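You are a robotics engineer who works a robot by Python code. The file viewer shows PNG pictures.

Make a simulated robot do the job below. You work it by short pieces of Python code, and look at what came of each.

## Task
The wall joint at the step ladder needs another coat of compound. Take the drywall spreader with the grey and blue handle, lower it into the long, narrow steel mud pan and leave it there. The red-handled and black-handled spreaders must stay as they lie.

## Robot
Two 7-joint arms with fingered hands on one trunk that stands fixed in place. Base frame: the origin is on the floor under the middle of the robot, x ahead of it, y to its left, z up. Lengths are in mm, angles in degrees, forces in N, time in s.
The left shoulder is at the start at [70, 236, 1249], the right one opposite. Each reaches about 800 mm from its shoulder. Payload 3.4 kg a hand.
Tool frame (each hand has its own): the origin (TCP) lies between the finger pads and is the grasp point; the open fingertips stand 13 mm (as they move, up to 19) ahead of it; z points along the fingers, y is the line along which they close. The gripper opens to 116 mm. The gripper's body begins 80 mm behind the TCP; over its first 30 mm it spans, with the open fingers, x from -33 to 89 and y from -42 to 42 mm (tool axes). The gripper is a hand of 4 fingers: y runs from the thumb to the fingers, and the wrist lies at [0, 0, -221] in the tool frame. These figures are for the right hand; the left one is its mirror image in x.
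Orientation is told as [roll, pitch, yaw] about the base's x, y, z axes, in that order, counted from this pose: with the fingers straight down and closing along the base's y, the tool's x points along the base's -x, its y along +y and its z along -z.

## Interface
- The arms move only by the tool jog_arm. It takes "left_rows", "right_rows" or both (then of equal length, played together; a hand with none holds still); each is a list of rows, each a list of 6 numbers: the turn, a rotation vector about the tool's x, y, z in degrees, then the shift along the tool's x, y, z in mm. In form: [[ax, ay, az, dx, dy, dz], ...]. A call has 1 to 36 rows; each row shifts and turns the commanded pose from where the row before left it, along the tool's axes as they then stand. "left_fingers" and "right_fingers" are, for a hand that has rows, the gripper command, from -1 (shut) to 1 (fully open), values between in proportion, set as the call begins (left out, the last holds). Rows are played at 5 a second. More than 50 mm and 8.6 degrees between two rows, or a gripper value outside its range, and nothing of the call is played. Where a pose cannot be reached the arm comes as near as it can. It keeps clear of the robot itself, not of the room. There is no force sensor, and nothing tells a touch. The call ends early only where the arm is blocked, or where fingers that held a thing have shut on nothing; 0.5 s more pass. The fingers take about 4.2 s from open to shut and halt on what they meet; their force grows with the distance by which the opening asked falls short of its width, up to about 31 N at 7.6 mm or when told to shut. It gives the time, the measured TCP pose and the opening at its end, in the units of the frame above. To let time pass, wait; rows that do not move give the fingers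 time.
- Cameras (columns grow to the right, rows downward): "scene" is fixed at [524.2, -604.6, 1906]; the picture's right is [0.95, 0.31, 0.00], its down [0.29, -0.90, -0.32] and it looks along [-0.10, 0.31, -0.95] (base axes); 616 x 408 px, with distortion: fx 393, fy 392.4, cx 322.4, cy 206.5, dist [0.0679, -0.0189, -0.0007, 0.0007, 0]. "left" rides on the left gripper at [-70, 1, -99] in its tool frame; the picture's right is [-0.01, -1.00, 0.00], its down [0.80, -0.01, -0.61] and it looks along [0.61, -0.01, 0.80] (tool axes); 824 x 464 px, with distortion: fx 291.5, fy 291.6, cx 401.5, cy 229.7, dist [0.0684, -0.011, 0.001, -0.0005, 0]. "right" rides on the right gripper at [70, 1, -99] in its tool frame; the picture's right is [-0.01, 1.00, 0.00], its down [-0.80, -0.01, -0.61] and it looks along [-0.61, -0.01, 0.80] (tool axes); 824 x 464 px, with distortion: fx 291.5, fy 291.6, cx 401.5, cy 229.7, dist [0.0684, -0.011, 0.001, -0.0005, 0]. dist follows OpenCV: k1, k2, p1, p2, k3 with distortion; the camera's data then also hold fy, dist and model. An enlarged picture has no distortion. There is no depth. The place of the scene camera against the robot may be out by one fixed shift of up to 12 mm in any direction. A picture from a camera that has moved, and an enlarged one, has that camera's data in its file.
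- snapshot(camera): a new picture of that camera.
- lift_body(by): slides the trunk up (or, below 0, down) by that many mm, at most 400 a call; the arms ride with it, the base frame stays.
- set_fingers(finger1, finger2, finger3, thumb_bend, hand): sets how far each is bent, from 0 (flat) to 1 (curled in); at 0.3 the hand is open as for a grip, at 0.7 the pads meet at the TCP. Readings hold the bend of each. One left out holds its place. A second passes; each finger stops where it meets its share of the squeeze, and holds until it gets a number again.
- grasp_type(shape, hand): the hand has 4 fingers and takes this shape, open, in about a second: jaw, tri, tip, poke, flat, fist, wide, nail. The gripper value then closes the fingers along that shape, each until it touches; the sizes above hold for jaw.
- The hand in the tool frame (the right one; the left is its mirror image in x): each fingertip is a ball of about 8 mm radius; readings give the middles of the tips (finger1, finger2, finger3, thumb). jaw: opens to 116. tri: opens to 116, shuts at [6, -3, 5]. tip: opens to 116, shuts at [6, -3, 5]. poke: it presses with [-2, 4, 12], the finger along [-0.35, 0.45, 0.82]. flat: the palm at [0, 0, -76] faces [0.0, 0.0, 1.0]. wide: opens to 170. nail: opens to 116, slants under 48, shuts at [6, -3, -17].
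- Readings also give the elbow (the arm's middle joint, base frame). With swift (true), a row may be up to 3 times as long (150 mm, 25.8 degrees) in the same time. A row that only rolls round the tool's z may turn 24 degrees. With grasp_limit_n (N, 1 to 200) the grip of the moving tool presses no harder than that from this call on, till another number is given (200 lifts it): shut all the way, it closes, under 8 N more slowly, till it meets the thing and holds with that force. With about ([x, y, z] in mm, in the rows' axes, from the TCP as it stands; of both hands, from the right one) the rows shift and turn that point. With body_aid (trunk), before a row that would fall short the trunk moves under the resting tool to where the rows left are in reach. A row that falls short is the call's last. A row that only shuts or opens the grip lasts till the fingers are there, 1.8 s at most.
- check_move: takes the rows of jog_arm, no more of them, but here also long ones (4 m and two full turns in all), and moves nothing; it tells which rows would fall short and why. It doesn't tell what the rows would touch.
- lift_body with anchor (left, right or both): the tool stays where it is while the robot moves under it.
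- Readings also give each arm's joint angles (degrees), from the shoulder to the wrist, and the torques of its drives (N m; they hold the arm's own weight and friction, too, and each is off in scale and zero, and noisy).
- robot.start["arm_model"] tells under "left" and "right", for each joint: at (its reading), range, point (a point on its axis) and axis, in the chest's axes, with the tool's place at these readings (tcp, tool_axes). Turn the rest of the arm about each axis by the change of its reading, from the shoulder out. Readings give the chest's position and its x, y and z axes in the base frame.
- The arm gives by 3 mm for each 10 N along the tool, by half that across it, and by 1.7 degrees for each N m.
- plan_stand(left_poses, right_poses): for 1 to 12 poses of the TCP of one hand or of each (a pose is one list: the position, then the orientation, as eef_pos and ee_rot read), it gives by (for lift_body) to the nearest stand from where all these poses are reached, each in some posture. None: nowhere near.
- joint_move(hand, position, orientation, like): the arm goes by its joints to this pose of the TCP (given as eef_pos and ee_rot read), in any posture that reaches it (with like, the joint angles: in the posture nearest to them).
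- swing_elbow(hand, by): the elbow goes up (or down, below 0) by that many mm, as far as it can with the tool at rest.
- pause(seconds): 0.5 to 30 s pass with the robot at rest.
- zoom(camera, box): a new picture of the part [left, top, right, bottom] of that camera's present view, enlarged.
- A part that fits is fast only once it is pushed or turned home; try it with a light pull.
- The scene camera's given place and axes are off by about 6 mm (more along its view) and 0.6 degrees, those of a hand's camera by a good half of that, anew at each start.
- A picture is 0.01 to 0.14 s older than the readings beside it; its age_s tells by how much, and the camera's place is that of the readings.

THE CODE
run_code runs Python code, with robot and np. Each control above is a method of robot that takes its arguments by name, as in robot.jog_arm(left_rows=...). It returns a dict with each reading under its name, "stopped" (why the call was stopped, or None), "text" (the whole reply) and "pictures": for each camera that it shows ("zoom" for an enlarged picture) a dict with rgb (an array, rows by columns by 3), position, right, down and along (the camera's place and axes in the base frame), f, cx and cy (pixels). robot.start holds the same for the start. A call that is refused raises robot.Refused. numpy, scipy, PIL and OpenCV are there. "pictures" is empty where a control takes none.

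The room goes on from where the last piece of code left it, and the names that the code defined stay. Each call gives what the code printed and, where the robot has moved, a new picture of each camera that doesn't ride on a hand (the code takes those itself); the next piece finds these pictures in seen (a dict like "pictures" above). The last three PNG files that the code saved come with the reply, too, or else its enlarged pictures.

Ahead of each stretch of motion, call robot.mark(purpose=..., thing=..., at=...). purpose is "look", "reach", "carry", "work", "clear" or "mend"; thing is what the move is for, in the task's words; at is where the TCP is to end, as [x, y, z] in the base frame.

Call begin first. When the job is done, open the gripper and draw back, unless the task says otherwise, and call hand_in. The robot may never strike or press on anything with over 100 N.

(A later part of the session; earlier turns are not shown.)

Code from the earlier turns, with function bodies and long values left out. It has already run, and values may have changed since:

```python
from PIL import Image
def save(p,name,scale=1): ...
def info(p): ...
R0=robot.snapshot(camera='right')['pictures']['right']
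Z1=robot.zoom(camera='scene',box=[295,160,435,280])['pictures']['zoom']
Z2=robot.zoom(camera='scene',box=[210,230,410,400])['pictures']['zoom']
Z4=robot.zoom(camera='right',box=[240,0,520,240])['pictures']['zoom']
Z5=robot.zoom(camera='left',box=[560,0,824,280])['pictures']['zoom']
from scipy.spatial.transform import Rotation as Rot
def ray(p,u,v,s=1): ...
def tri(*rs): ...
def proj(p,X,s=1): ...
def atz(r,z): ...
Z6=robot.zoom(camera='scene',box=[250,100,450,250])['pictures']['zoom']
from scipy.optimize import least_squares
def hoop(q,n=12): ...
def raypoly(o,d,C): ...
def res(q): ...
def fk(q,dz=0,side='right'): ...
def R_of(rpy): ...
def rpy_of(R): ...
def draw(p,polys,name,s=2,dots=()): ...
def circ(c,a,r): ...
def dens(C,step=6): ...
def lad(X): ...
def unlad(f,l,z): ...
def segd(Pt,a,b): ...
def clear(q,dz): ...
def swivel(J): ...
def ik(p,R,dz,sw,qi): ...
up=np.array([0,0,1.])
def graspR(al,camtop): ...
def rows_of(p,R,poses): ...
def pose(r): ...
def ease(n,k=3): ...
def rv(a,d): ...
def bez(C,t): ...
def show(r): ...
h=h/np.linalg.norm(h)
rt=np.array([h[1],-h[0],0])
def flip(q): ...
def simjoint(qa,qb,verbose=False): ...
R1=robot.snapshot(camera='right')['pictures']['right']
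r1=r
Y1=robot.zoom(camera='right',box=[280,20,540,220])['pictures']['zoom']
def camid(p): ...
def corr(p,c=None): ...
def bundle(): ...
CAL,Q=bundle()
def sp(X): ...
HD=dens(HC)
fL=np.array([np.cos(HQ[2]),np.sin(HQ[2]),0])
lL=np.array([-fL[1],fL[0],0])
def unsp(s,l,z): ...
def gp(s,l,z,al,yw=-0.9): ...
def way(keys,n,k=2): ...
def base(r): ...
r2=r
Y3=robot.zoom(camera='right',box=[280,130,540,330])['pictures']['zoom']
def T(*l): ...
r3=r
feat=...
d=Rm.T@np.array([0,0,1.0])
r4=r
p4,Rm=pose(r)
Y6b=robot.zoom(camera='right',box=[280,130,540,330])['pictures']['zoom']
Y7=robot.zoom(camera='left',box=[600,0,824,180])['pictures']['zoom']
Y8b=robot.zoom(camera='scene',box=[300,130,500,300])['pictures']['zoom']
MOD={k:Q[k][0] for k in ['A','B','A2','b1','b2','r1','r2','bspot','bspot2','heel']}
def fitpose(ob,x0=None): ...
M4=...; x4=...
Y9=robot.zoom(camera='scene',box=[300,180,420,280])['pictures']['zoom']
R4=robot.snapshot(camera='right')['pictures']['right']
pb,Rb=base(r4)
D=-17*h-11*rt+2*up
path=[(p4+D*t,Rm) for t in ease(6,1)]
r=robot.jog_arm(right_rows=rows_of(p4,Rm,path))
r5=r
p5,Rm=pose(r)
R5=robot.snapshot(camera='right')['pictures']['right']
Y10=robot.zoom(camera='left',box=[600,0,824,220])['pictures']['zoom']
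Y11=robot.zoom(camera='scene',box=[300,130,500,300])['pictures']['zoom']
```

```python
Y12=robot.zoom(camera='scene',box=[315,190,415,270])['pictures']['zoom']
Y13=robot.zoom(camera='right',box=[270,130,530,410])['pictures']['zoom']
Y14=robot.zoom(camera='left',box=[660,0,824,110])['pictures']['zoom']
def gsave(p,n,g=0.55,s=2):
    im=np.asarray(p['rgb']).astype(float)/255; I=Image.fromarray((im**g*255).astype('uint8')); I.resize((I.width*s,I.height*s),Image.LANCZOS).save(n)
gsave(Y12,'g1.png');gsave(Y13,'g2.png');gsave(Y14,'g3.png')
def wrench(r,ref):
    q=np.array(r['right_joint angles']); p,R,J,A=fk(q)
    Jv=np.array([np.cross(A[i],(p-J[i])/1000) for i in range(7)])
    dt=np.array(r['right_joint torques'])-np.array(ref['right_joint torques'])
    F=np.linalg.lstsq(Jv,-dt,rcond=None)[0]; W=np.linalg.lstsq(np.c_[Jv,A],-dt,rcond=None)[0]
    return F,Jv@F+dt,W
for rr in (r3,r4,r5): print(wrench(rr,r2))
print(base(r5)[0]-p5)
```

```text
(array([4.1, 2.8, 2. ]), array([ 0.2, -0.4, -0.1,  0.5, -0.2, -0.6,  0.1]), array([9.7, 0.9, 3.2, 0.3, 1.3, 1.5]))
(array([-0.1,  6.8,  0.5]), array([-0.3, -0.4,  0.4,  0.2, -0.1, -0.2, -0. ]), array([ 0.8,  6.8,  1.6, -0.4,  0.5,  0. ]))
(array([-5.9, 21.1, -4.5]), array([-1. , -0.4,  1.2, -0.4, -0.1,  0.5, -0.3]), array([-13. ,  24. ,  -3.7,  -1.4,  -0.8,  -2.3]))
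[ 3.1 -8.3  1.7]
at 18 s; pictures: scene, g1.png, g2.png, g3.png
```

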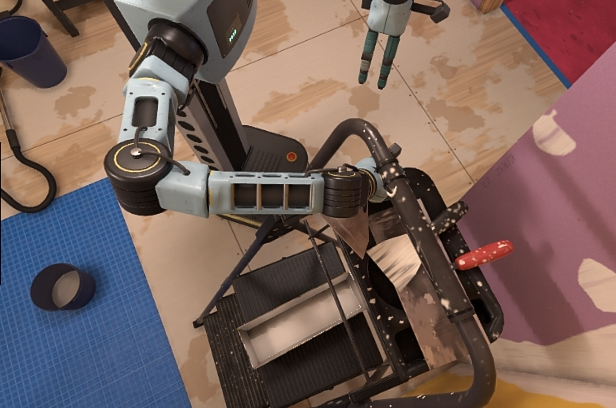

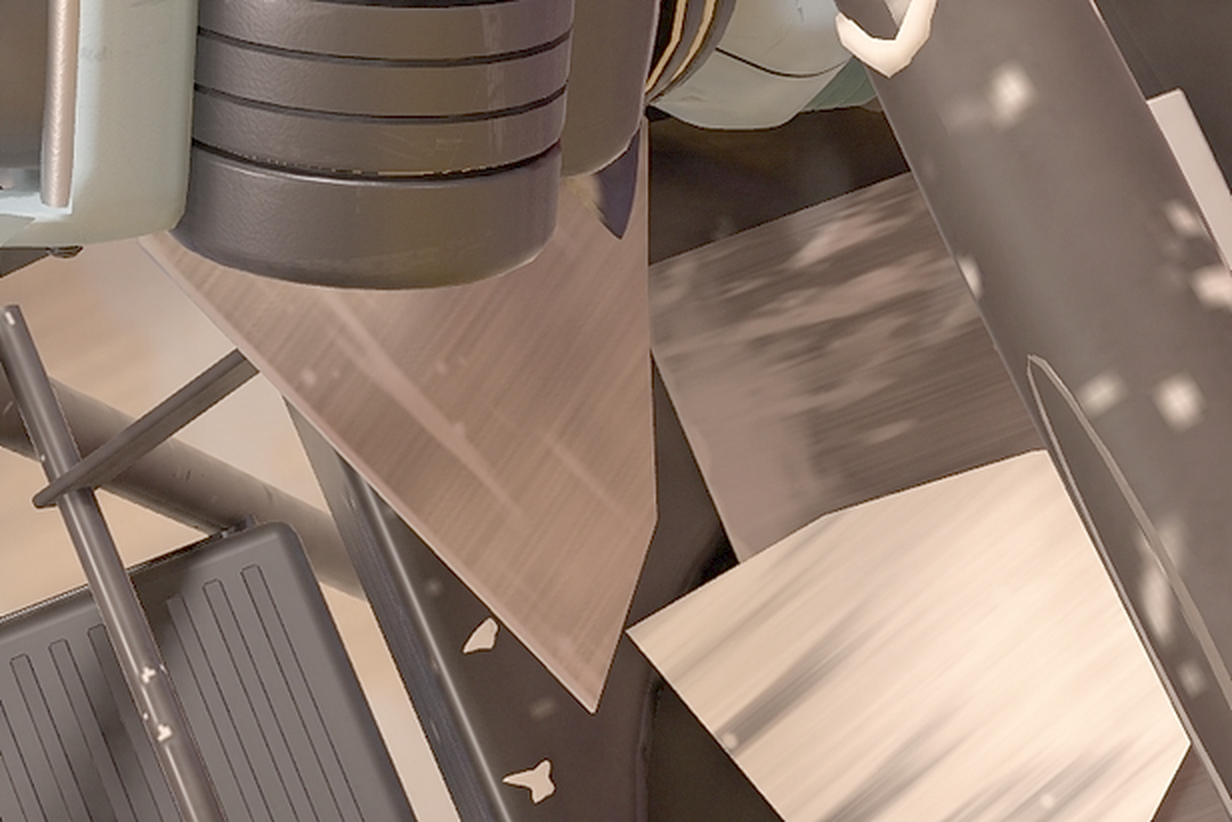

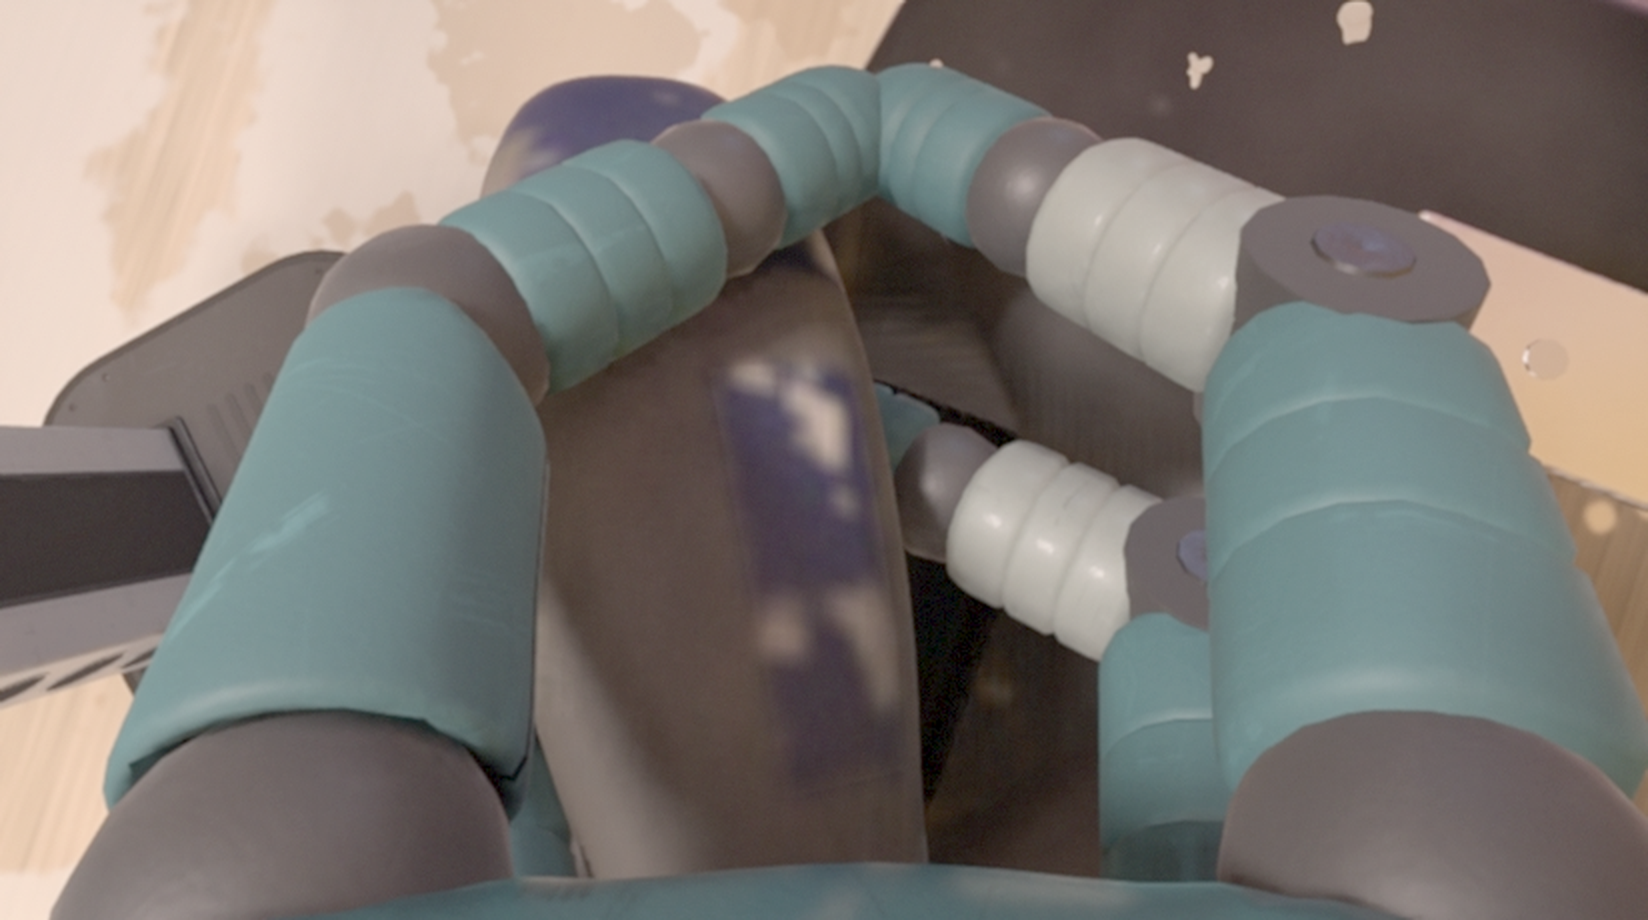

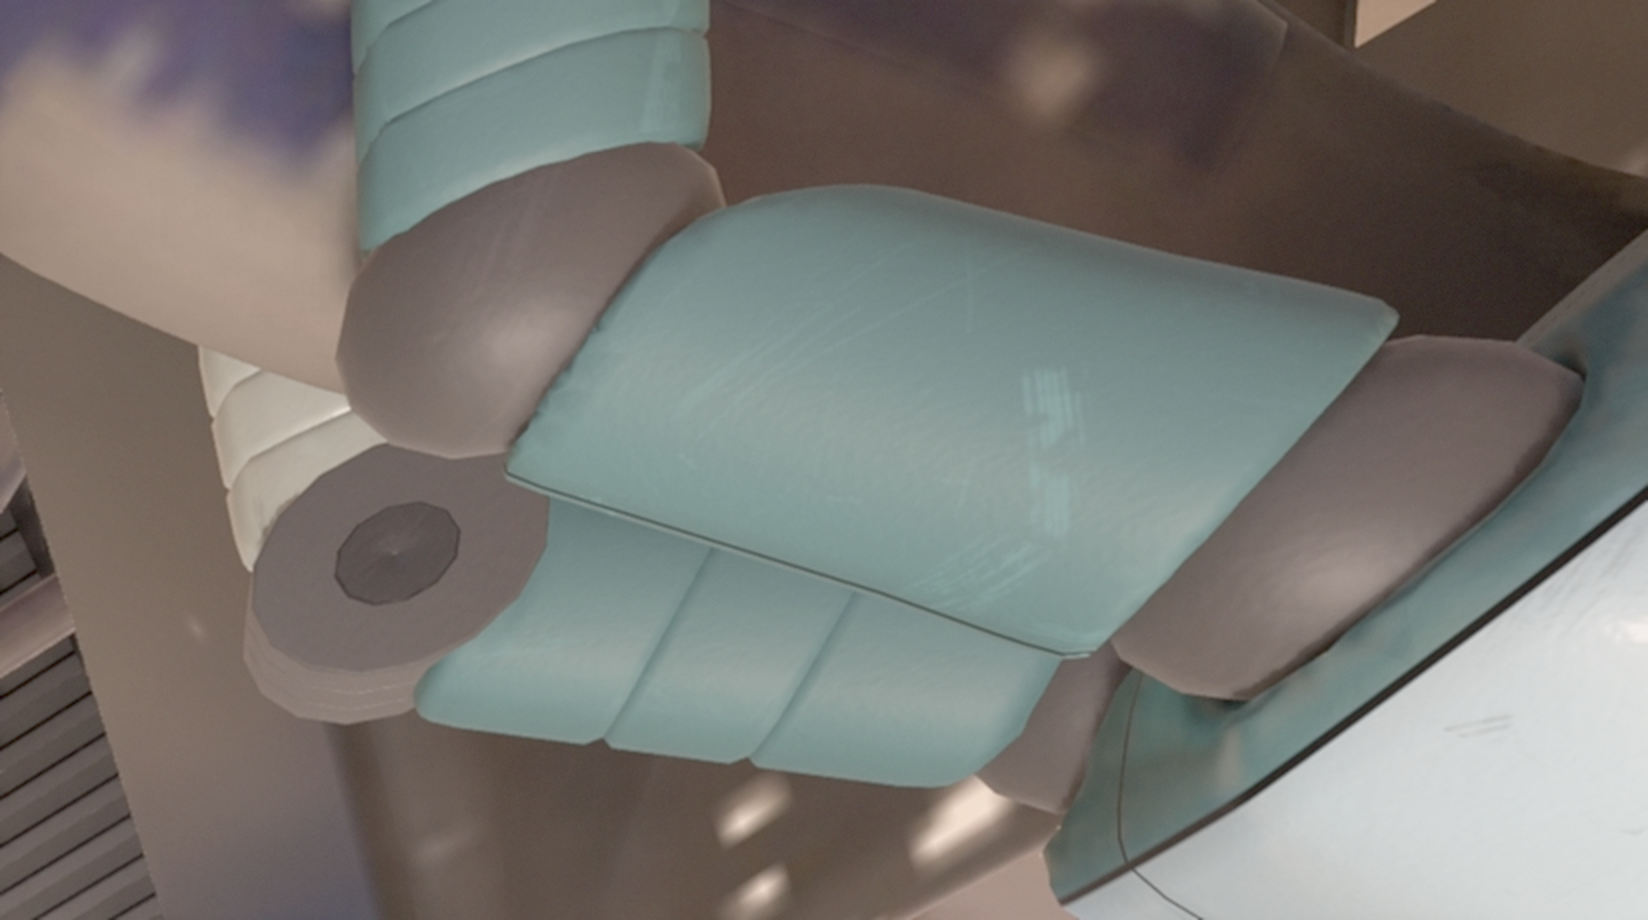

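```python
MOD['lab']=tri(ray(corr(Y1),828,320,2),ray(corr(Y3),826,885,2))[0]; print(sp(MOD['lab']))
x5,M5=fitpose([('B',Y12,595,714),('B2',Y12,658,518),('b2',Y12,621,240),('bspot2',Y12,309,378),('heel2',Y12,647,118),('a',Y13,750,376),('b',Y13,780,630),('c',Y13,843,498),('b',Y14,1050,75),('lab',Y14,1215,172),('lab',Y13,785,800)],x4)
print('roll,pitch,yaw',x5[3:]@h,x5[3:]@rt,x5[5])
for k in M5: print(k,sp(M5[k]),lad(M5[k]),Rm.T@(M5[k]-p5))
print([lad(p5+Rm@np.array(t)) for t in r5['right_fingertips']])
print('rim',lad(Q['rimspot'][0]),[lad(atz(ray(corr(Y1),*uv,2),1113)) for uv in [(668,62),(435,590)]])
print('red bar corner',sp(atz(ray(corr(Y12),1181,90,2),1124)),sp(Q['redc2'][0]),'blk',sp(atz(ray(corr(Y12),625,631,2),1119)),sp(Q['blk'][0]))
```

```text
[ 142.2    3.2 1133.1]
res [1.  0.5 0.6 0.6 1.8 0.8 0.3 1.  2.2 1.6 0.6]
roll,pitch,yaw 22.404164007895503 -26.742837413355065 10.21032944693505
A [  -9.5  -61.6 1245. ] [  23.4  153.1 1245. ] [ -67.5  -43.2 -207.7]
B [   1.8   78.  1185.5] [  86.4   28.  1185.5] [ -97.7   96.7 -155.9]
A2 [  27.9  -61.3 1228. ] [  58.2  166.9 1228. ] [ -52.7  -43.6 -169.4]
b1 [  65.9  -36.  1199.7] [ 102.9  157.7 1199.7] [ -44.8  -18.9 -122.3]
b2 [  70.3   18.  1177.1] [ 127.3  109.3 1177.1] [ -56.2   35.2 -102.5]
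r1 [  75.1  -23.4 1194.6] [ 116.1  149.5 1194.6] [ -41.5   -6.5 -112.1]
r2 [  77.2    1.6 1184.4] [ 127.5  127.1 1184.4] [ -46.5   18.5 -103.1]
bspot [  40.8    6.1 1196.3] [  95.4  109.3 1196.3] [ -64.1   23.7 -137.1]
bspot2 [   0.4    3.7 1215.2] [  57.2   96.3 1215.2] [ -79.6   22.2 -178.9]
heel [  89.8  -33.  1187.2] [ 126.2  163.9 1187.2] [-36.4 -16.4 -96.6]
a [ 169.8  -25.8 1157.8] [ 203.   187.3 1157.8] [  0.1 -10.8 -19.5]
b [ 145.8  -22.2 1166.6] [ 182.1  175.  1166.6] [-10.7  -6.8 -42.6]
c [ 156.6  -16.5 1159.1] [ 194.3  173.8 1159.1] [ -8.1  -1.2 -29.5]
e2 [ 204.4  -28.7 1136.4] [ 234.   203.1 1136.4] [  9.7 -14.4  20. ]
B2 [  37.8   59.8 1176.2] [ 112.9   58.4 1176.2] [ -79.    77.7 -124.3]
heel2 [  92.7    2.1 1172.5] [ 142.1  132.5 1172.5] [-43.8  18.7 -83.7]
end [ 208.8  -43.9 1132.2] [ 232.3  218.8 1132.2] [  9.6 -29.7  25.9]
mid [ 166.1  -33.9 1149.3] [ 196.5  193.4 1149.3] [ -8.7 -18.7 -16.1]
lab [ 132.7  -22.  1170.2] [ 170.1  169.8 1170.2] [-17.5  -6.2 -54.3]
[array([ 235.9,  179.7, 1155.7]), array([ 200.6,  179.8, 1135.3]), array([ 202.5,  192.3, 1128.4]), array([ 231.9,  188.7, 1155.8])]
rim [ 167.7  188.  1116.9] [array([ 231.3,  192.8, 1113. ]), array([ 139.6,  192.4, 1113. ])]
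red bar corner [ 193.9   67.2 1124. ] [ 200.    67.5 1130.4] blk [  31.3   66.5 1119. ] [  38.3   62.9 1124.8]
at 18 s; pictures: none, as the robot has not moved
```

```python
pb,Rb=base(r5); Rb=gp(0,0,0,44,-1.1)[1]
keys=[pb,p5+1*lL+2*up,p5+3*lL+9*up,p5+1*lL+17*up-10*fL,p5-3*lL+25*up-32*fL]
path=[(p,Rb) for p in way(keys,8,1)]
qi=np.array(r5['right_joint angles']); sw=swivel(fk(qi)[2])
for p,R in path: qi,e=ik(p,R,0,sw,qi); print(p,clear(qi,0))
robot.mark(purpose='carry',thing='drywall spreader with the grey and blue handle',at=path[-1][0].tolist())
r=robot.jog_arm(right_rows=rows_of(pb,Rb,path)); r6=r
show(r); p6,Rm6=pose(r); print(wrench(r,r2),clear(np.array(r['right_joint angles']),0),base(r)[0]-p6)
Y15=robot.zoom(camera='scene',box=[280,150,440,280])['pictures']['zoom']
Y16=robot.zoom(camera='right',box=[270,130,530,410])['pictures']['zoom']
Y17=robot.zoom(camera='left',box=[640,0,824,220])['pictures']['zoom']
gsave(Y15,'g1.png',.7);gsave(Y16,'g2.png',.7);gsave(Y17,'g3.png',.7)
```

```text
[ 555.8 -251.3 1145.4] {'up': 216, 'fore': 39, 'wrist': 27, 'hand': 21, 'cam': 64}
[ 553.4 -246.3 1146.5] {'up': 217, 'fore': 35, 'wrist': 21, 'hand': 16, 'cam': 62}
[ 551.8 -245.7 1154.3] {'up': 219, 'fore': 36, 'wrist': 21, 'hand': 14, 'cam': 57}
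[ 547.9 -250.8 1159.1] {'up': 224, 'fore': 41, 'wrist': 25, 'hand': 13, 'cam': 52}
[ 543.6 -256.2 1162.7] {'up': 228, 'fore': 47, 'wrist': 29, 'hand': 12, 'cam': 46}
[ 539.1 -261.6 1165.7] {'up': 232, 'fore': 53, 'wrist': 33, 'hand': 11, 'cam': 41}
[ 534.3 -267.4 1168. ] {'up': 236, 'fore': 59, 'wrist': 38, 'hand': 11, 'cam': 37}
[ 531.7 -270.4 1168.7] {'up': 238, 'fore': 62, 'wrist': 41, 'hand': 10, 'cam': 35}
stopped None
time_s 20.5
right_eef_pos [530.9, -271.3, 1167.5]
right_ee_rot [0.0, 44.3, -119.4]
right_grip_width 3.0
right_bend [0.69, 0.77, 0.7, 0.72]
right_fingertips [[19.4, 9.9, 3.4], [-19.5, -2.1, -6.2], [-19.0, -10.2, 1.8], [18.5, 1.2, 1.9]]
right_joint angles [-35.2, 112.2, 36.9, 97.5, -39.0, 55.6, -141.8]
right_joint torques [6.66, 8.66, 4.93, -2.14, 0.44, -0.38, 0.01]
right_elbow [157.0, -482.0, 1337.0]
chest position [3.4, -2.3, 1248.4]
(array([-1.9, -2.5,  1.1]), array([ 0.1,  0.3, -0.1, -0.1, -0.2,  0.2,  0.1]), array([-1.7, -2.5,  0.4,  0.4, -0.2,  0.1])) {'up': 234, 'fore': 62, 'wrist': 41, 'hand': 10, 'cam': 35} [0.6 0.9 1. ]
at 20 s; pictures: scene, g1.png, g2.png, g3.png
```

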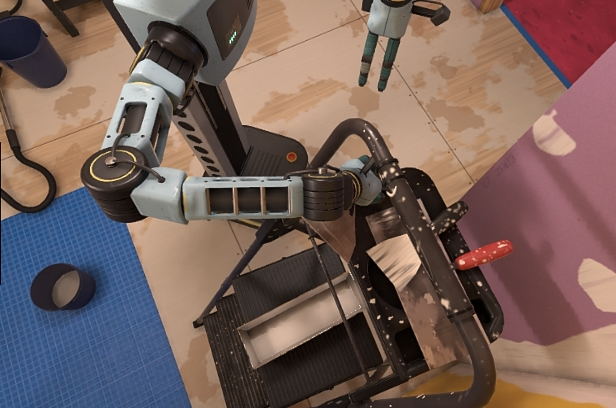

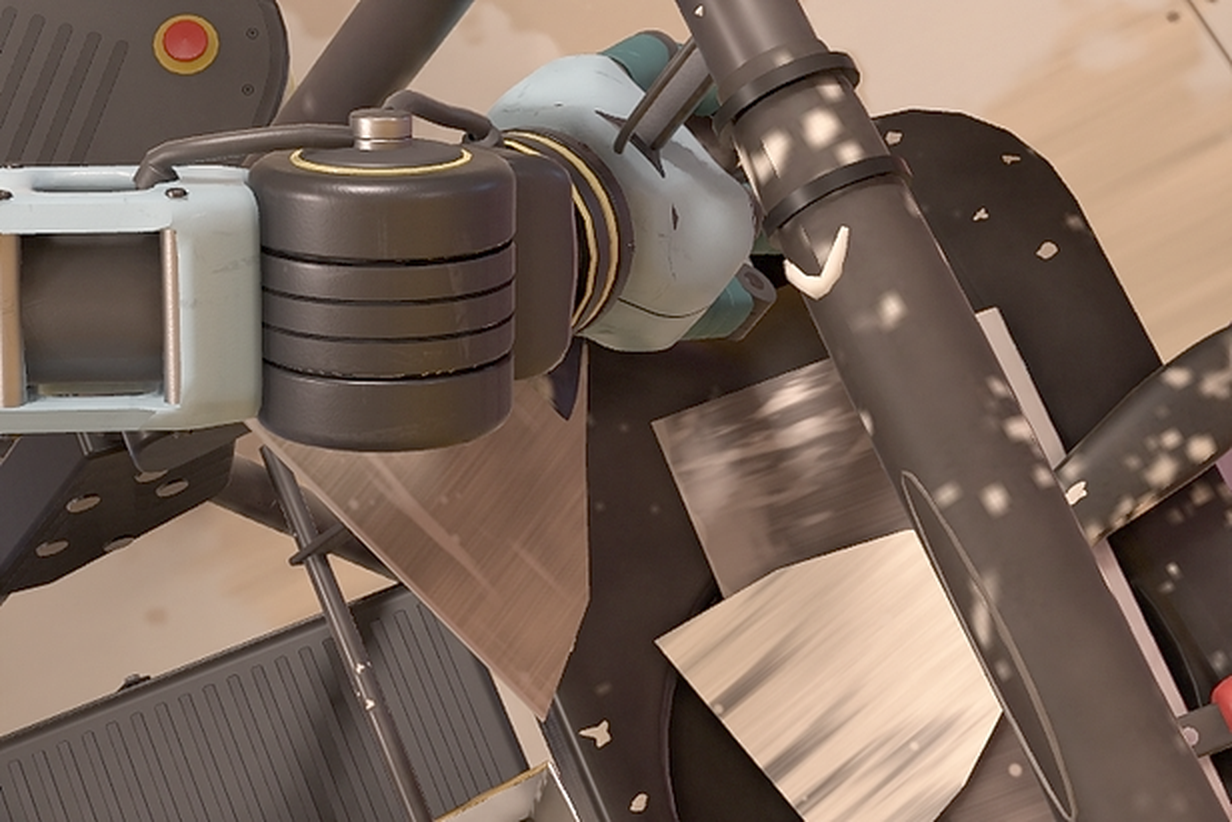

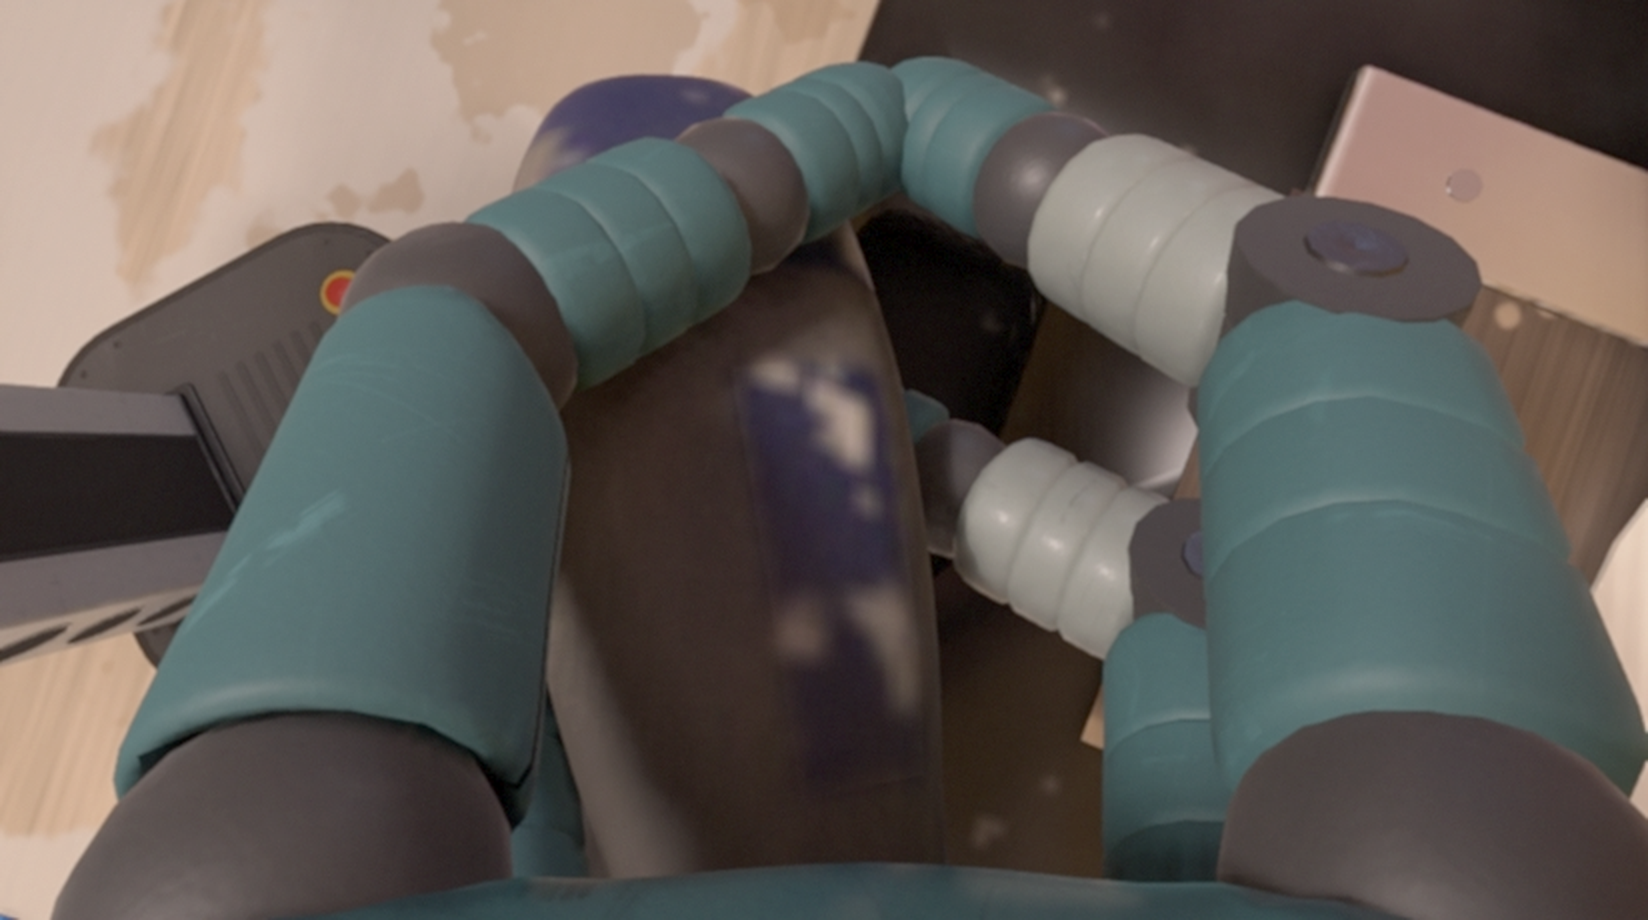

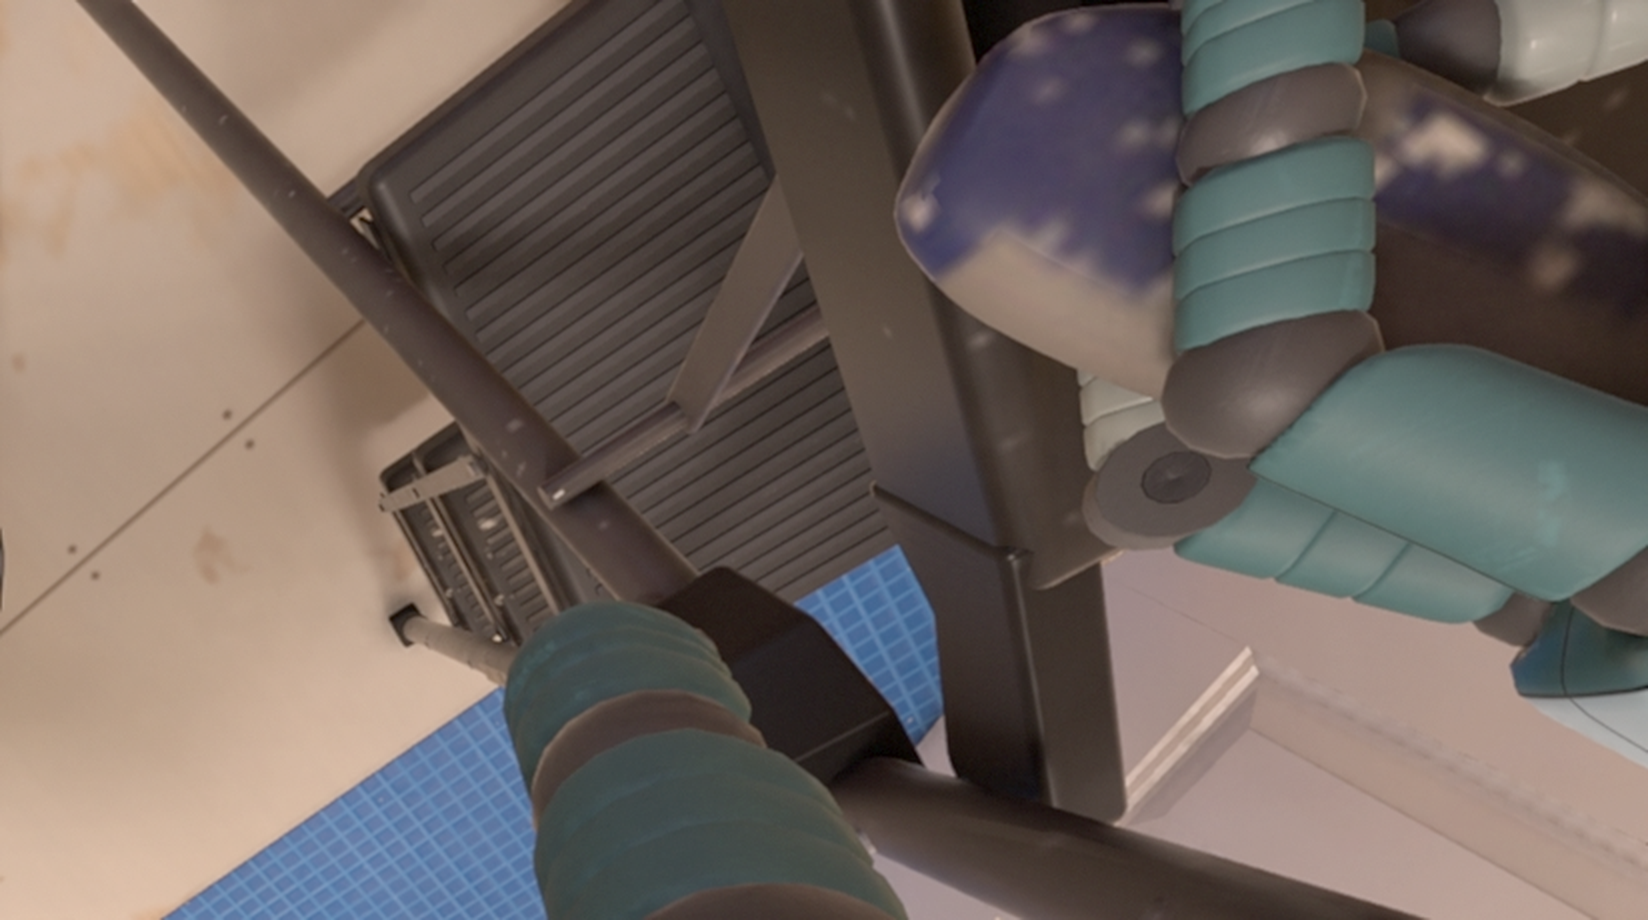

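```python
x6,M6=fitpose([('B',Y15,543,721),('B2',Y15,589,600),('b2',Y15,568,421),('bspot2',Y15,356,505),('a',Y16,773,374),('b',Y16,797,632),('c',Y16,866,498),('b',Y17,1553,268),('c',Y17,1511,162),('e2',Y17,1075,21)],x5)
print('roll,pitch,yaw',x6[3:]@h,x6[3:]@rt,x6[5])
MT={k:Rm6.T@(v-p6) for k,v in M6.items()}
for k in ['A','B','end','mid','heel','heel2']: print(k,MT[k])
pob=[(1,-1,1,Z2,263,477),(1,-1,1,Z4,543,33),(1,-1,-1,Z2,345,675),(1,-1,-1,Z4,420,226),(1,1,1,Z2,808,198),(1,1,1,Z4,1027,532),(1,1,-1,Z4,897,652),(1,1,1,Z1,511,757),
(0,-1,1,Z2,309,489),(0,-1,-1,Z2,371,641),(0,-1,-1,Z4,484,212),(0,1,1,Z2,795,240),(0,1,-1,Z2,864,380),(0,1,-1,Z4,895,592)]
def pcorner(x,t,a,b):
    u=np.array([np.cos(x[2]),np.sin(x[2]),0]);l=np.cross(up,u); L,W,z=x[3:6] if t else x[6:9]
    return np.array([x[0],x[1],z])+u*a*L/2+l*b*W/2
def f(x):
    e=[]
    for t,a,b,p,u,v in pob:
        o,d=ray(corr(p),u,v,2); e+=list(np.cross(pcorner(x,t,a,b)-o,d))
    return e
s=least_squares(f,[454,-566,.78,345,114,775,320,85,705]); PAN=s.x; print(PAN,np.degrees(PAN[2]),np.linalg.norm(s.fun.reshape(-1,3),axis=1))
pc=np.array([PAN[0],PAN[1],0]); pu=np.array([np.cos(PAN[2]),np.sin(PAN[2]),0]); pl=np.cross(up,pu)
def pan(X): X=np.array(X)-pc; return np.stack([X@pu,X@pl,X[...,2]],-1)
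def unpan(a,b,z): return pc+a*pu+b*pl+up*z
RIM=[pcorner(PAN,1,a,b) for a,b in [(1,1),(1,-1),(-1,-1),(-1,1),(1,1)]]; BOT=[pcorner(PAN,0,a,b) for a,b in [(1,1),(1,-1),(-1,-1),(-1,1),(1,1)]]
for l in ([(Z2,667,153),(Z4,1013,468)],[(Z6,372,660),(Z5,803,388)],[(Z2,862,692),(Z4,617,778)],[(Z1,230,540),(Z5,910,342)],[(Z2,237,243),(Z4,600,-40)][:1]+[(Z2,237,243)][:0]+[(Z5,655,145)],[(Z1,405,560),(Z5,660,140)]):
    X,e=tri(*[ray(corr(p),u,v,2) for p,u,v in l]); print(lad(X),pan(X),e)
draw(corr(Z2),[RIM,BOT],'d1.png'); draw(corr(Z4),[RIM,BOT],'d2.png')
```

```text
res [0.2 0.7 0.5 0.3 1.  0.8 0.7 0.7 0.8 0.5]
roll,pitch,yaw 20.669852275828394 -26.044231780388884 8.373959628759156
A [ -63.6  -45.3 -208.4]
B [ -93.5   96.4 -161.6]
end [ 16.7 -22.6  23.4]
mid [ -2.2 -13.4 -18.7]
heel [-31.1 -14.1 -98.8]
heel2 [-38.4  21.4 -87.2]
[ 458.4 -566.7    0.8  346.4  114.1  773.6  322.9   92.7  714.1] 44.825159948741565 [0.5 0.3 0.6 0.7 1.  1.  0.9 0.5 0.3 1.3 0.9 1.1 1.3 0.1]
[ 33.  104.  903.3] [100.4  97.3 903.3] [0.7, 0.7]
[ 35.4 219.2 901. ] [113.  211.9 901. ] [0.9, 0.9]
[  25.3 -172.7  902.7] [  68.3 -177.6  902.7] [2.3, 2.3]
[ 24.7 171.3 898.8] [ 98.1 165.1 898.8] [0.4, 0.4]
[-113.4  185.2  442. ] [-38.2 191.2 442. ] [153.7, 153.7]
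[110.2 184.5 685.9] [184.4 170.6 685.9] [0.4, 0.4]
at 20 s; pictures: d1.png, d2.png
```

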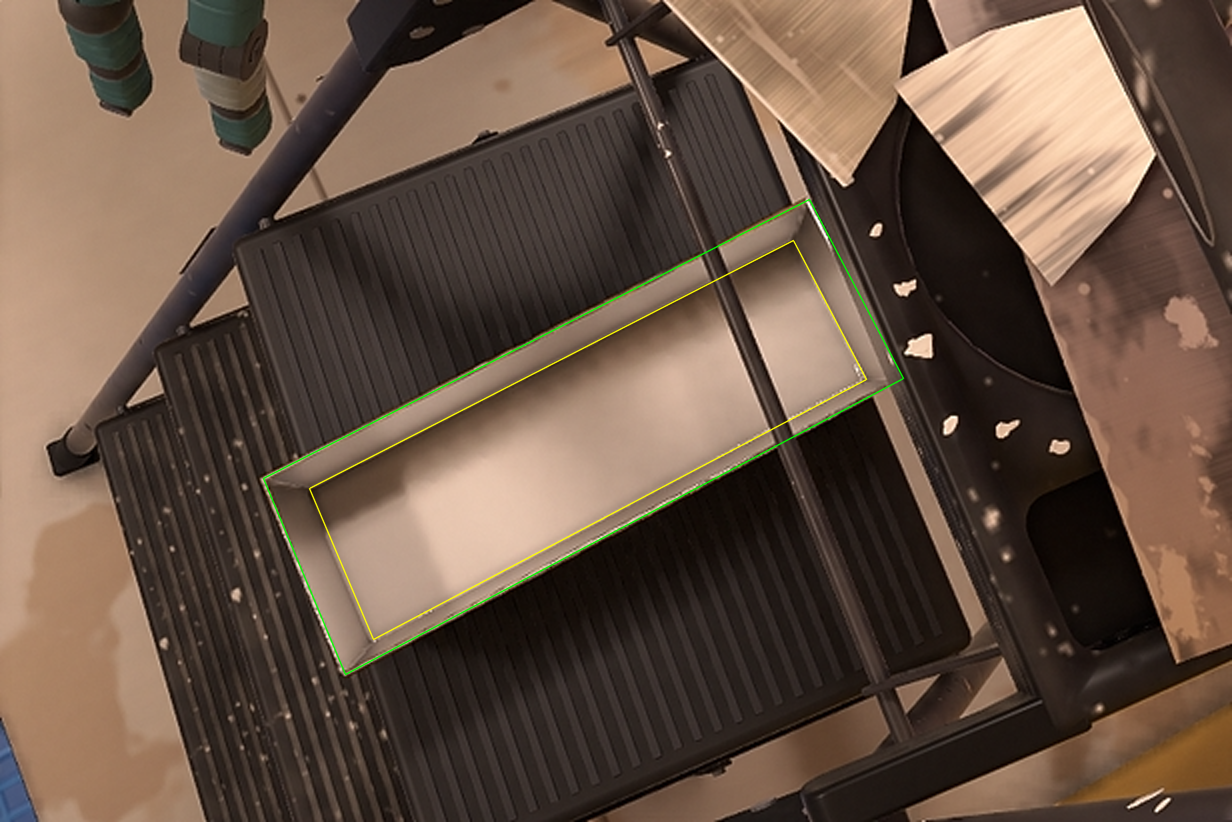

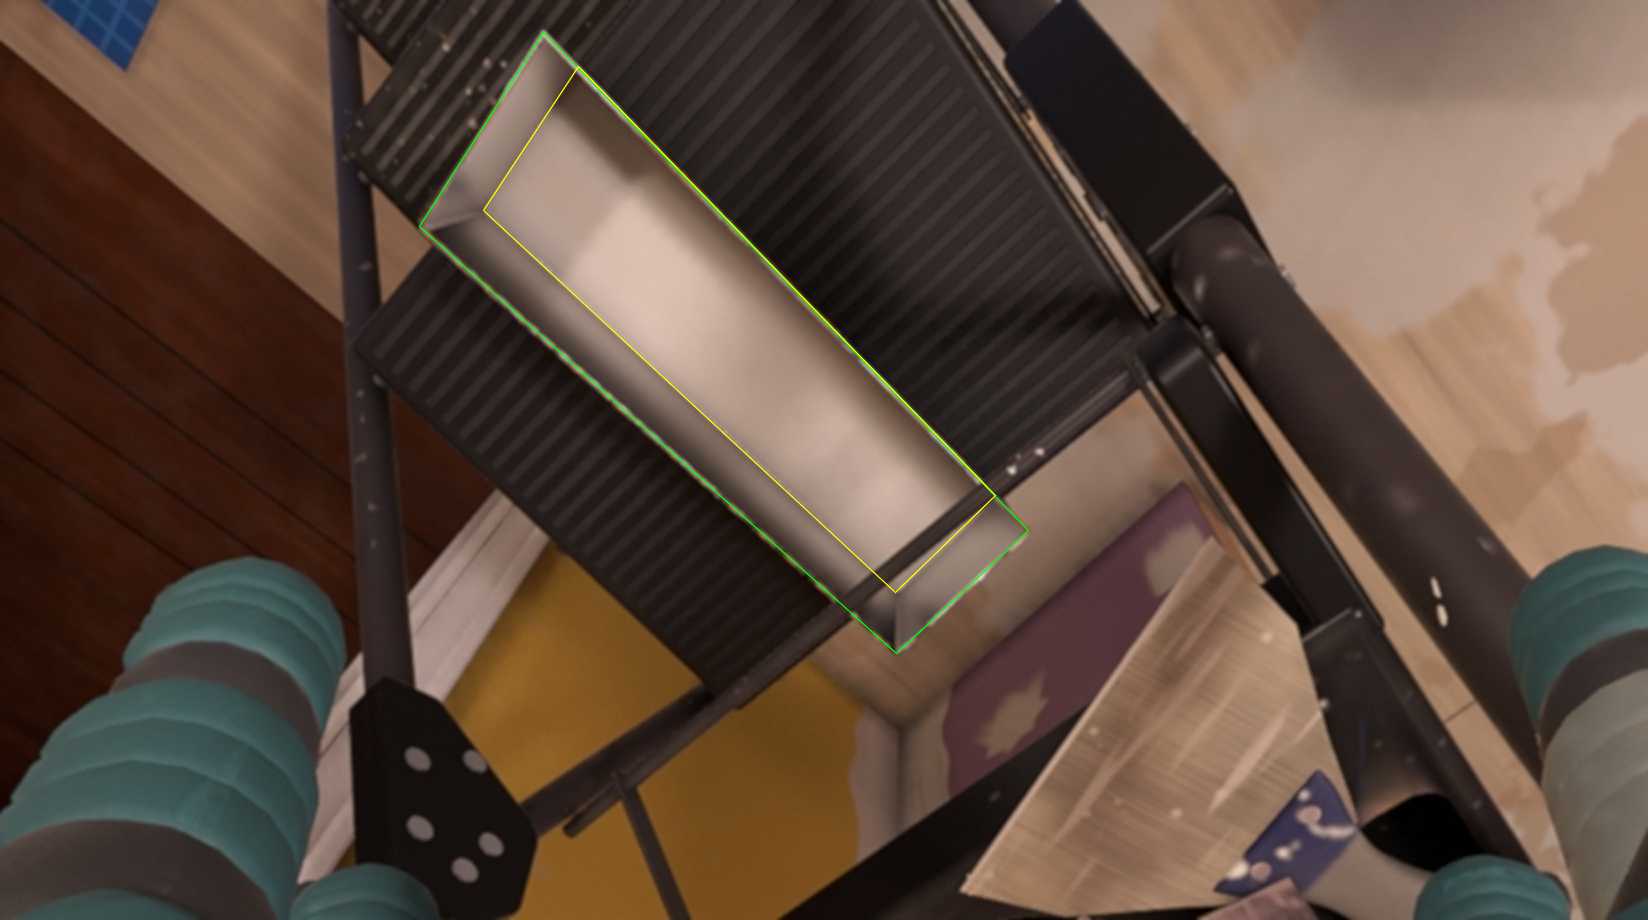

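```python
def toolx(p,r,u,v,s,x=19):
    pp,RR=pose(r); o,d=ray(corr(p),u,v,s); o=RR.T@(o-pp); d=RR.T@d; return o+d*(x-o[0])/d[0]
for nm,p,r_,s,uvs in (('open',R0,robot.start,1.5,[(335,610),(290,385),(335,282),(345,255)]),('53',R1,r1,2,[(460,835),(405,497),(572,378),(630,338)]),('shut',R4,r4,2,[(460,835),(562,464),(735,378),(805,342)])):
    print(nm,[toolx(p,r_,u,v,s) for u,v in uvs])
print('knuckle cap f1 53',toolx(R1,r1,1266,435,2,x=30),'shut',toolx(R4,r4,1128,408,2,x=30),'open',toolx(R0,robot.start,966,330,1.5,x=30), 'cap edge',toolx(R1,r1,1363,465,2,x=29.5))
print('f2 53',toolx(R1,r1,1012,535,2,x=-19),'f3',toolx(R1,r1,620,537,2,x=-19))
print('f2 now',toolx(Y16,r6,955,485,2,x=-19),toolx(Y16,r6,1215,553,2,x=-8))
```

```text
open [array([ 19., -30., -77.]), array([ 19. , -53.7, -43.2]), array([ 19. , -62.8,  -9.3]), array([ 19. , -66.8,   4.2])]
53 [array([ 19. , -25.5, -77.8]), array([ 19. , -49.9, -40.1]), array([ 19. , -38.9, -10.6]), array([ 19. , -32.8,   4.3])]
shut [array([ 19. , -26.5, -79.1]), array([ 19. , -34.1, -34.9]), array([ 19. , -13. , -11.8]), array([19. , -1.3,  1.3])]
knuckle cap f1 53 [ 30.   48.6 -44. ] shut [ 30.   36.5 -39.1] open [ 30.   49.3 -44.5] cap edge [ 29.5  55.1 -48.5]
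f2 53 [-19.   41.8  -9.9] f3 [-19.  -39.   -9.7]
f2 now [-19.   14.4 -14.5] [ -8.   37.2 -34.1]
at 20 s; pictures: none, as the robot has not moved
```

```python
from scipy.optimize import minimize
def finger(x,sg,ty):
    ts=[1.3,34,66]; I=lambda v: np.interp(ty,ts,v)
    J=np.array([[x,sg*28,-80],[x,sg*I([34,50,54]),I([-35,-40,-43])],[x,sg*I([13,40,62]),I([-12,-10,-9])],[x,sg*ty,I([1.3,4,5])]])
    rr=[11,11.5,9.5,11]; out=[]
    for i in range(3):
        for t in np.linspace(0,1,5): out.append(np.r_[J[i]+(J[i+1]-J[i])*t,rr[i]+(rr[i+1]-rr[i])*t])
    return out
def handpts(t1,t2,t3,t4):
    o=finger(19,1,t1)+finger(-19,1,t2)+finger(-19,-1,t3)+finger(19,-1,t4)
    for z in np.linspace(-86,-145,8):
        for x in (-23,0,23):
            for y in (-32,0,32): o.append([x,y,z,10])
    for z in (-160,-180,-200): o.append([0,0,z,36])
    o.append([0,0,-221,48]); return np.array(o)
def sprpts(MT):
    o=[np.r_[p,1] for p in dens([MT[k] for k in ['heel','A2','A','B','B2','heel2']],4)]
    lat=MT['B']-MT['A']; lat/=np.linalg.norm(lat); e=(MT['A']+MT['B'])/2; ax=(MT['end']-e); L=np.linalg.norm(ax); ax/=L
    for s,w,t in ((105,17,7),(125,14,9),(145,16,10),(165,20,11),(185,22,12),(205,21,11),(224,15,9)):
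        for sg in (-1,1): o.append(np.r_[e+ax*s+lat*sg*(w-t),t])
    return np.array(o),e,ax,lat
def pand(X,rad):  # distance to the pan's shell, pan coordinates
    zt,zb=PAN[5],PAN[8]
    def wall(c,wb,wt):
        a=np.array([wb,zb]);b=np.array([wt,zt]);Pq=np.stack([abs(c),X[:,2]],1);t=np.clip((Pq-a)@(b-a)/((b-a)@(b-a)),0,1)
        d=np.linalg.norm(Pq-a-np.outer(t,b-a),axis=1); outside=(X[:,2]<zt)&(abs(c)>wb+(wt-wb)*(X[:,2]-zb)/(zt-zb))
        return np.where(outside,-np.minimum(d,zt-X[:,2]),np.where(abs(c)>wt,X[:,2]-zt,d))
    return np.minimum(np.minimum(wall(X[:,1],PAN[7]/2,PAN[4]/2),wall(X[:,0],PAN[6]/2,PAN[3]/2)),X[:,2]-zb)-rad
def place(x):
    a,b,z,yw,pit,roll=x
    zt=rv(up,yw)@(pu*np.cos(np.radians(pit))-up*np.sin(np.radians(pit))); y=rv(up,yw)@(-pl); R=np.stack([np.cross(y,zt),y,zt],1)
    return unpan(a,b,z),rv(zt,roll)@R
SP,eT,axT,latT=sprpts(MT)
def gaps(x,H): p,R=place(x); return pand(pan(p+H[:,:3]@R.T),H[:,3])
def rep(x,HO):
    p,R=place(x); print(x,'gap open',gaps(x,HO).min().round(1),'shut',gaps(x,HS).min().round(1),'spr',gaps(x,SP).min().round(1),{k:pan(p+R@MT[k]).round().tolist() for k in ['A','B','mid','end']},'roll',np.degrees(np.arcsin(-(R@latT)[2])).round())
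HS=handpts(10,2,10,2)
sols={}
for nm,HO in (('all36',handpts(36,36,36,36)),('low38',handpts(10,36,40,2)),('low30',handpts(10,26,36,2))):
  for r0 in (5,25,45,-60):
    def cost(x):
        p,R=place(x); g=np.r_[gaps(x,HO)-5,gaps(x,HS)-5,gaps(x,SP)-3]
        return (p+R@MT['mid'])[2]+0.5*(p+R@eT)[2]+0.5*min((p+R@MT['B'])[2],(p+R@MT['A'])[2])+2*(np.minimum(g,0)**2).sum()+0.02*(x[0]-80)**2
    s=minimize(cost,[80,0,790,0,28,r0],method='BFGS'); sols[nm,r0]=s.x; print(nm,r0,round(s.fun)); rep(s.x,HO)
```

```text
all36 5 1524
[ 80.  -16.5 773.6 -10.3  10.5 -52. ] gap open 4.9 shut 5.0 spr 2.8 {'A': [-139.0, 1.0, 738.0], 'B': [-97.0, -119.0, 821.0], 'mid': [61.0, -6.0, 765.0], 'end': [106.0, 6.0, 762.0]} roll -33.0
all36 25 1539
[ 80.    0.2 785.   -0.7  18.5  25.6] gap open 6.7 shut 14.8 spr 1.8 {'A': [-129.0, 71.0, 815.0], 'B': [-114.0, -44.0, 717.0], 'mid': [64.0, 13.0, 795.0], 'end': [110.0, 13.0, 801.0]} roll 40.0
all36 45 1528
[ 80.   -5.8 780.6 -10.1  18.3  18.7] gap open 4.8 shut 8.2 spr 2.8 {'A': [-118.0, 94.0, 803.0], 'B': [-119.0, -33.0, 718.0], 'mid': [66.0, 10.0, 789.0], 'end': [112.0, 5.0, 795.0]} roll 34.0
all36 -60 1524
[ 80.  -16.5 773.6 -10.3  10.5 -52. ] gap open 4.9 shut 5.0 spr 2.8 {'A': [-139.0, 1.0, 738.0], 'B': [-97.0, -119.0, 821.0], 'mid': [61.0, -6.0, 765.0], 'end': [106.0, 6.0, 762.0]} roll -33.0
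low38 5 1522
[ 80.   -6.7 772.3  -8.4  11.4 -47.7] gap open 4.8 shut 4.9 spr 2.8 {'A': [-139.0, 9.0, 739.0], 'B': [-95.0, -116.0, 812.0], 'mid': [61.0, 4.0, 765.0], 'end': [106.0, 17.0, 762.0]} roll -29.0
low38 25 1539
[ 80.    0.2 785.   -0.7  18.5  25.6] gap open 5.2 shut 14.8 spr 1.8 {'A': [-129.0, 71.0, 815.0], 'B': [-114.0, -44.0, 717.0], 'mid': [64.0, 13.0, 795.0], 'end': [110.0, 13.0, 801.0]} roll 40.0
low38 45 1525
[ 80.   -7.1 767.3 -11.6  24.8  30.1] gap open 4.8 shut 4.9 spr 2.8 {'A': [-104.0, 103.0, 825.0], 'B': [-124.0, -3.0, 718.0], 'mid': [68.0, 8.0, 780.0], 'end': [114.0, -3.0, 781.0]} roll 45.0
low38 -60 1522
[ 80.   -6.7 772.3  -8.4  11.4 -47.7] gap open 4.8 shut 4.9 spr 2.8 {'A': [-139.0, 9.0, 739.0], 'B': [-95.0, -116.0, 812.0], 'mid': [61.0, 4.0, 765.0], 'end': [106.0, 17.0, 762.0]} roll -29.0
low30 5 1520
[ 80.   -7.6 769.9  -9.3  12.4 -45.6] gap open 4.9 shut 5.0 spr 2.8 {'A': [-139.0, 14.0, 740.0], 'B': [-97.0, -115.0, 808.0], 'mid': [61.0, 3.0, 763.0], 'end': [106.0, 16.0, 760.0]} roll -27.0
low30 25 1539
[ 80.    0.2 785.   -0.7  18.5  25.6] gap open 7.4 shut 14.8 spr 1.8 {'A': [-129.0, 71.0, 815.0], 'B': [-114.0, -44.0, 717.0], 'mid': [64.0, 13.0, 795.0], 'end': [110.0, 13.0, 801.0]} roll 40.0
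low30 45 1523
[ 80.   -3.6 759.1  -8.6  28.2  39.5] gap open 4.8 shut 4.9 spr 2.8 {'A': [-100.0, 100.0, 840.0], 'B': [-125.0, 12.0, 718.0], 'mid': [69.0, 10.0, 774.0], 'end': [114.0, -2.0, 772.0]} roll 53.0
low30 -60 1521
[ 80.   -7.4 771.3  -8.7  11.7 -47.7] gap open 4.9 shut 5.0 spr 2.8 {'A': [-140.0, 9.0, 739.0], 'B': [-95.0, -116.0, 812.0], 'mid': [61.0, 3.0, 764.0], 'end': [106.0, 17.0, 761.0]} roll -29.0
at 20 s; pictures: none, as the robot has not moved
```

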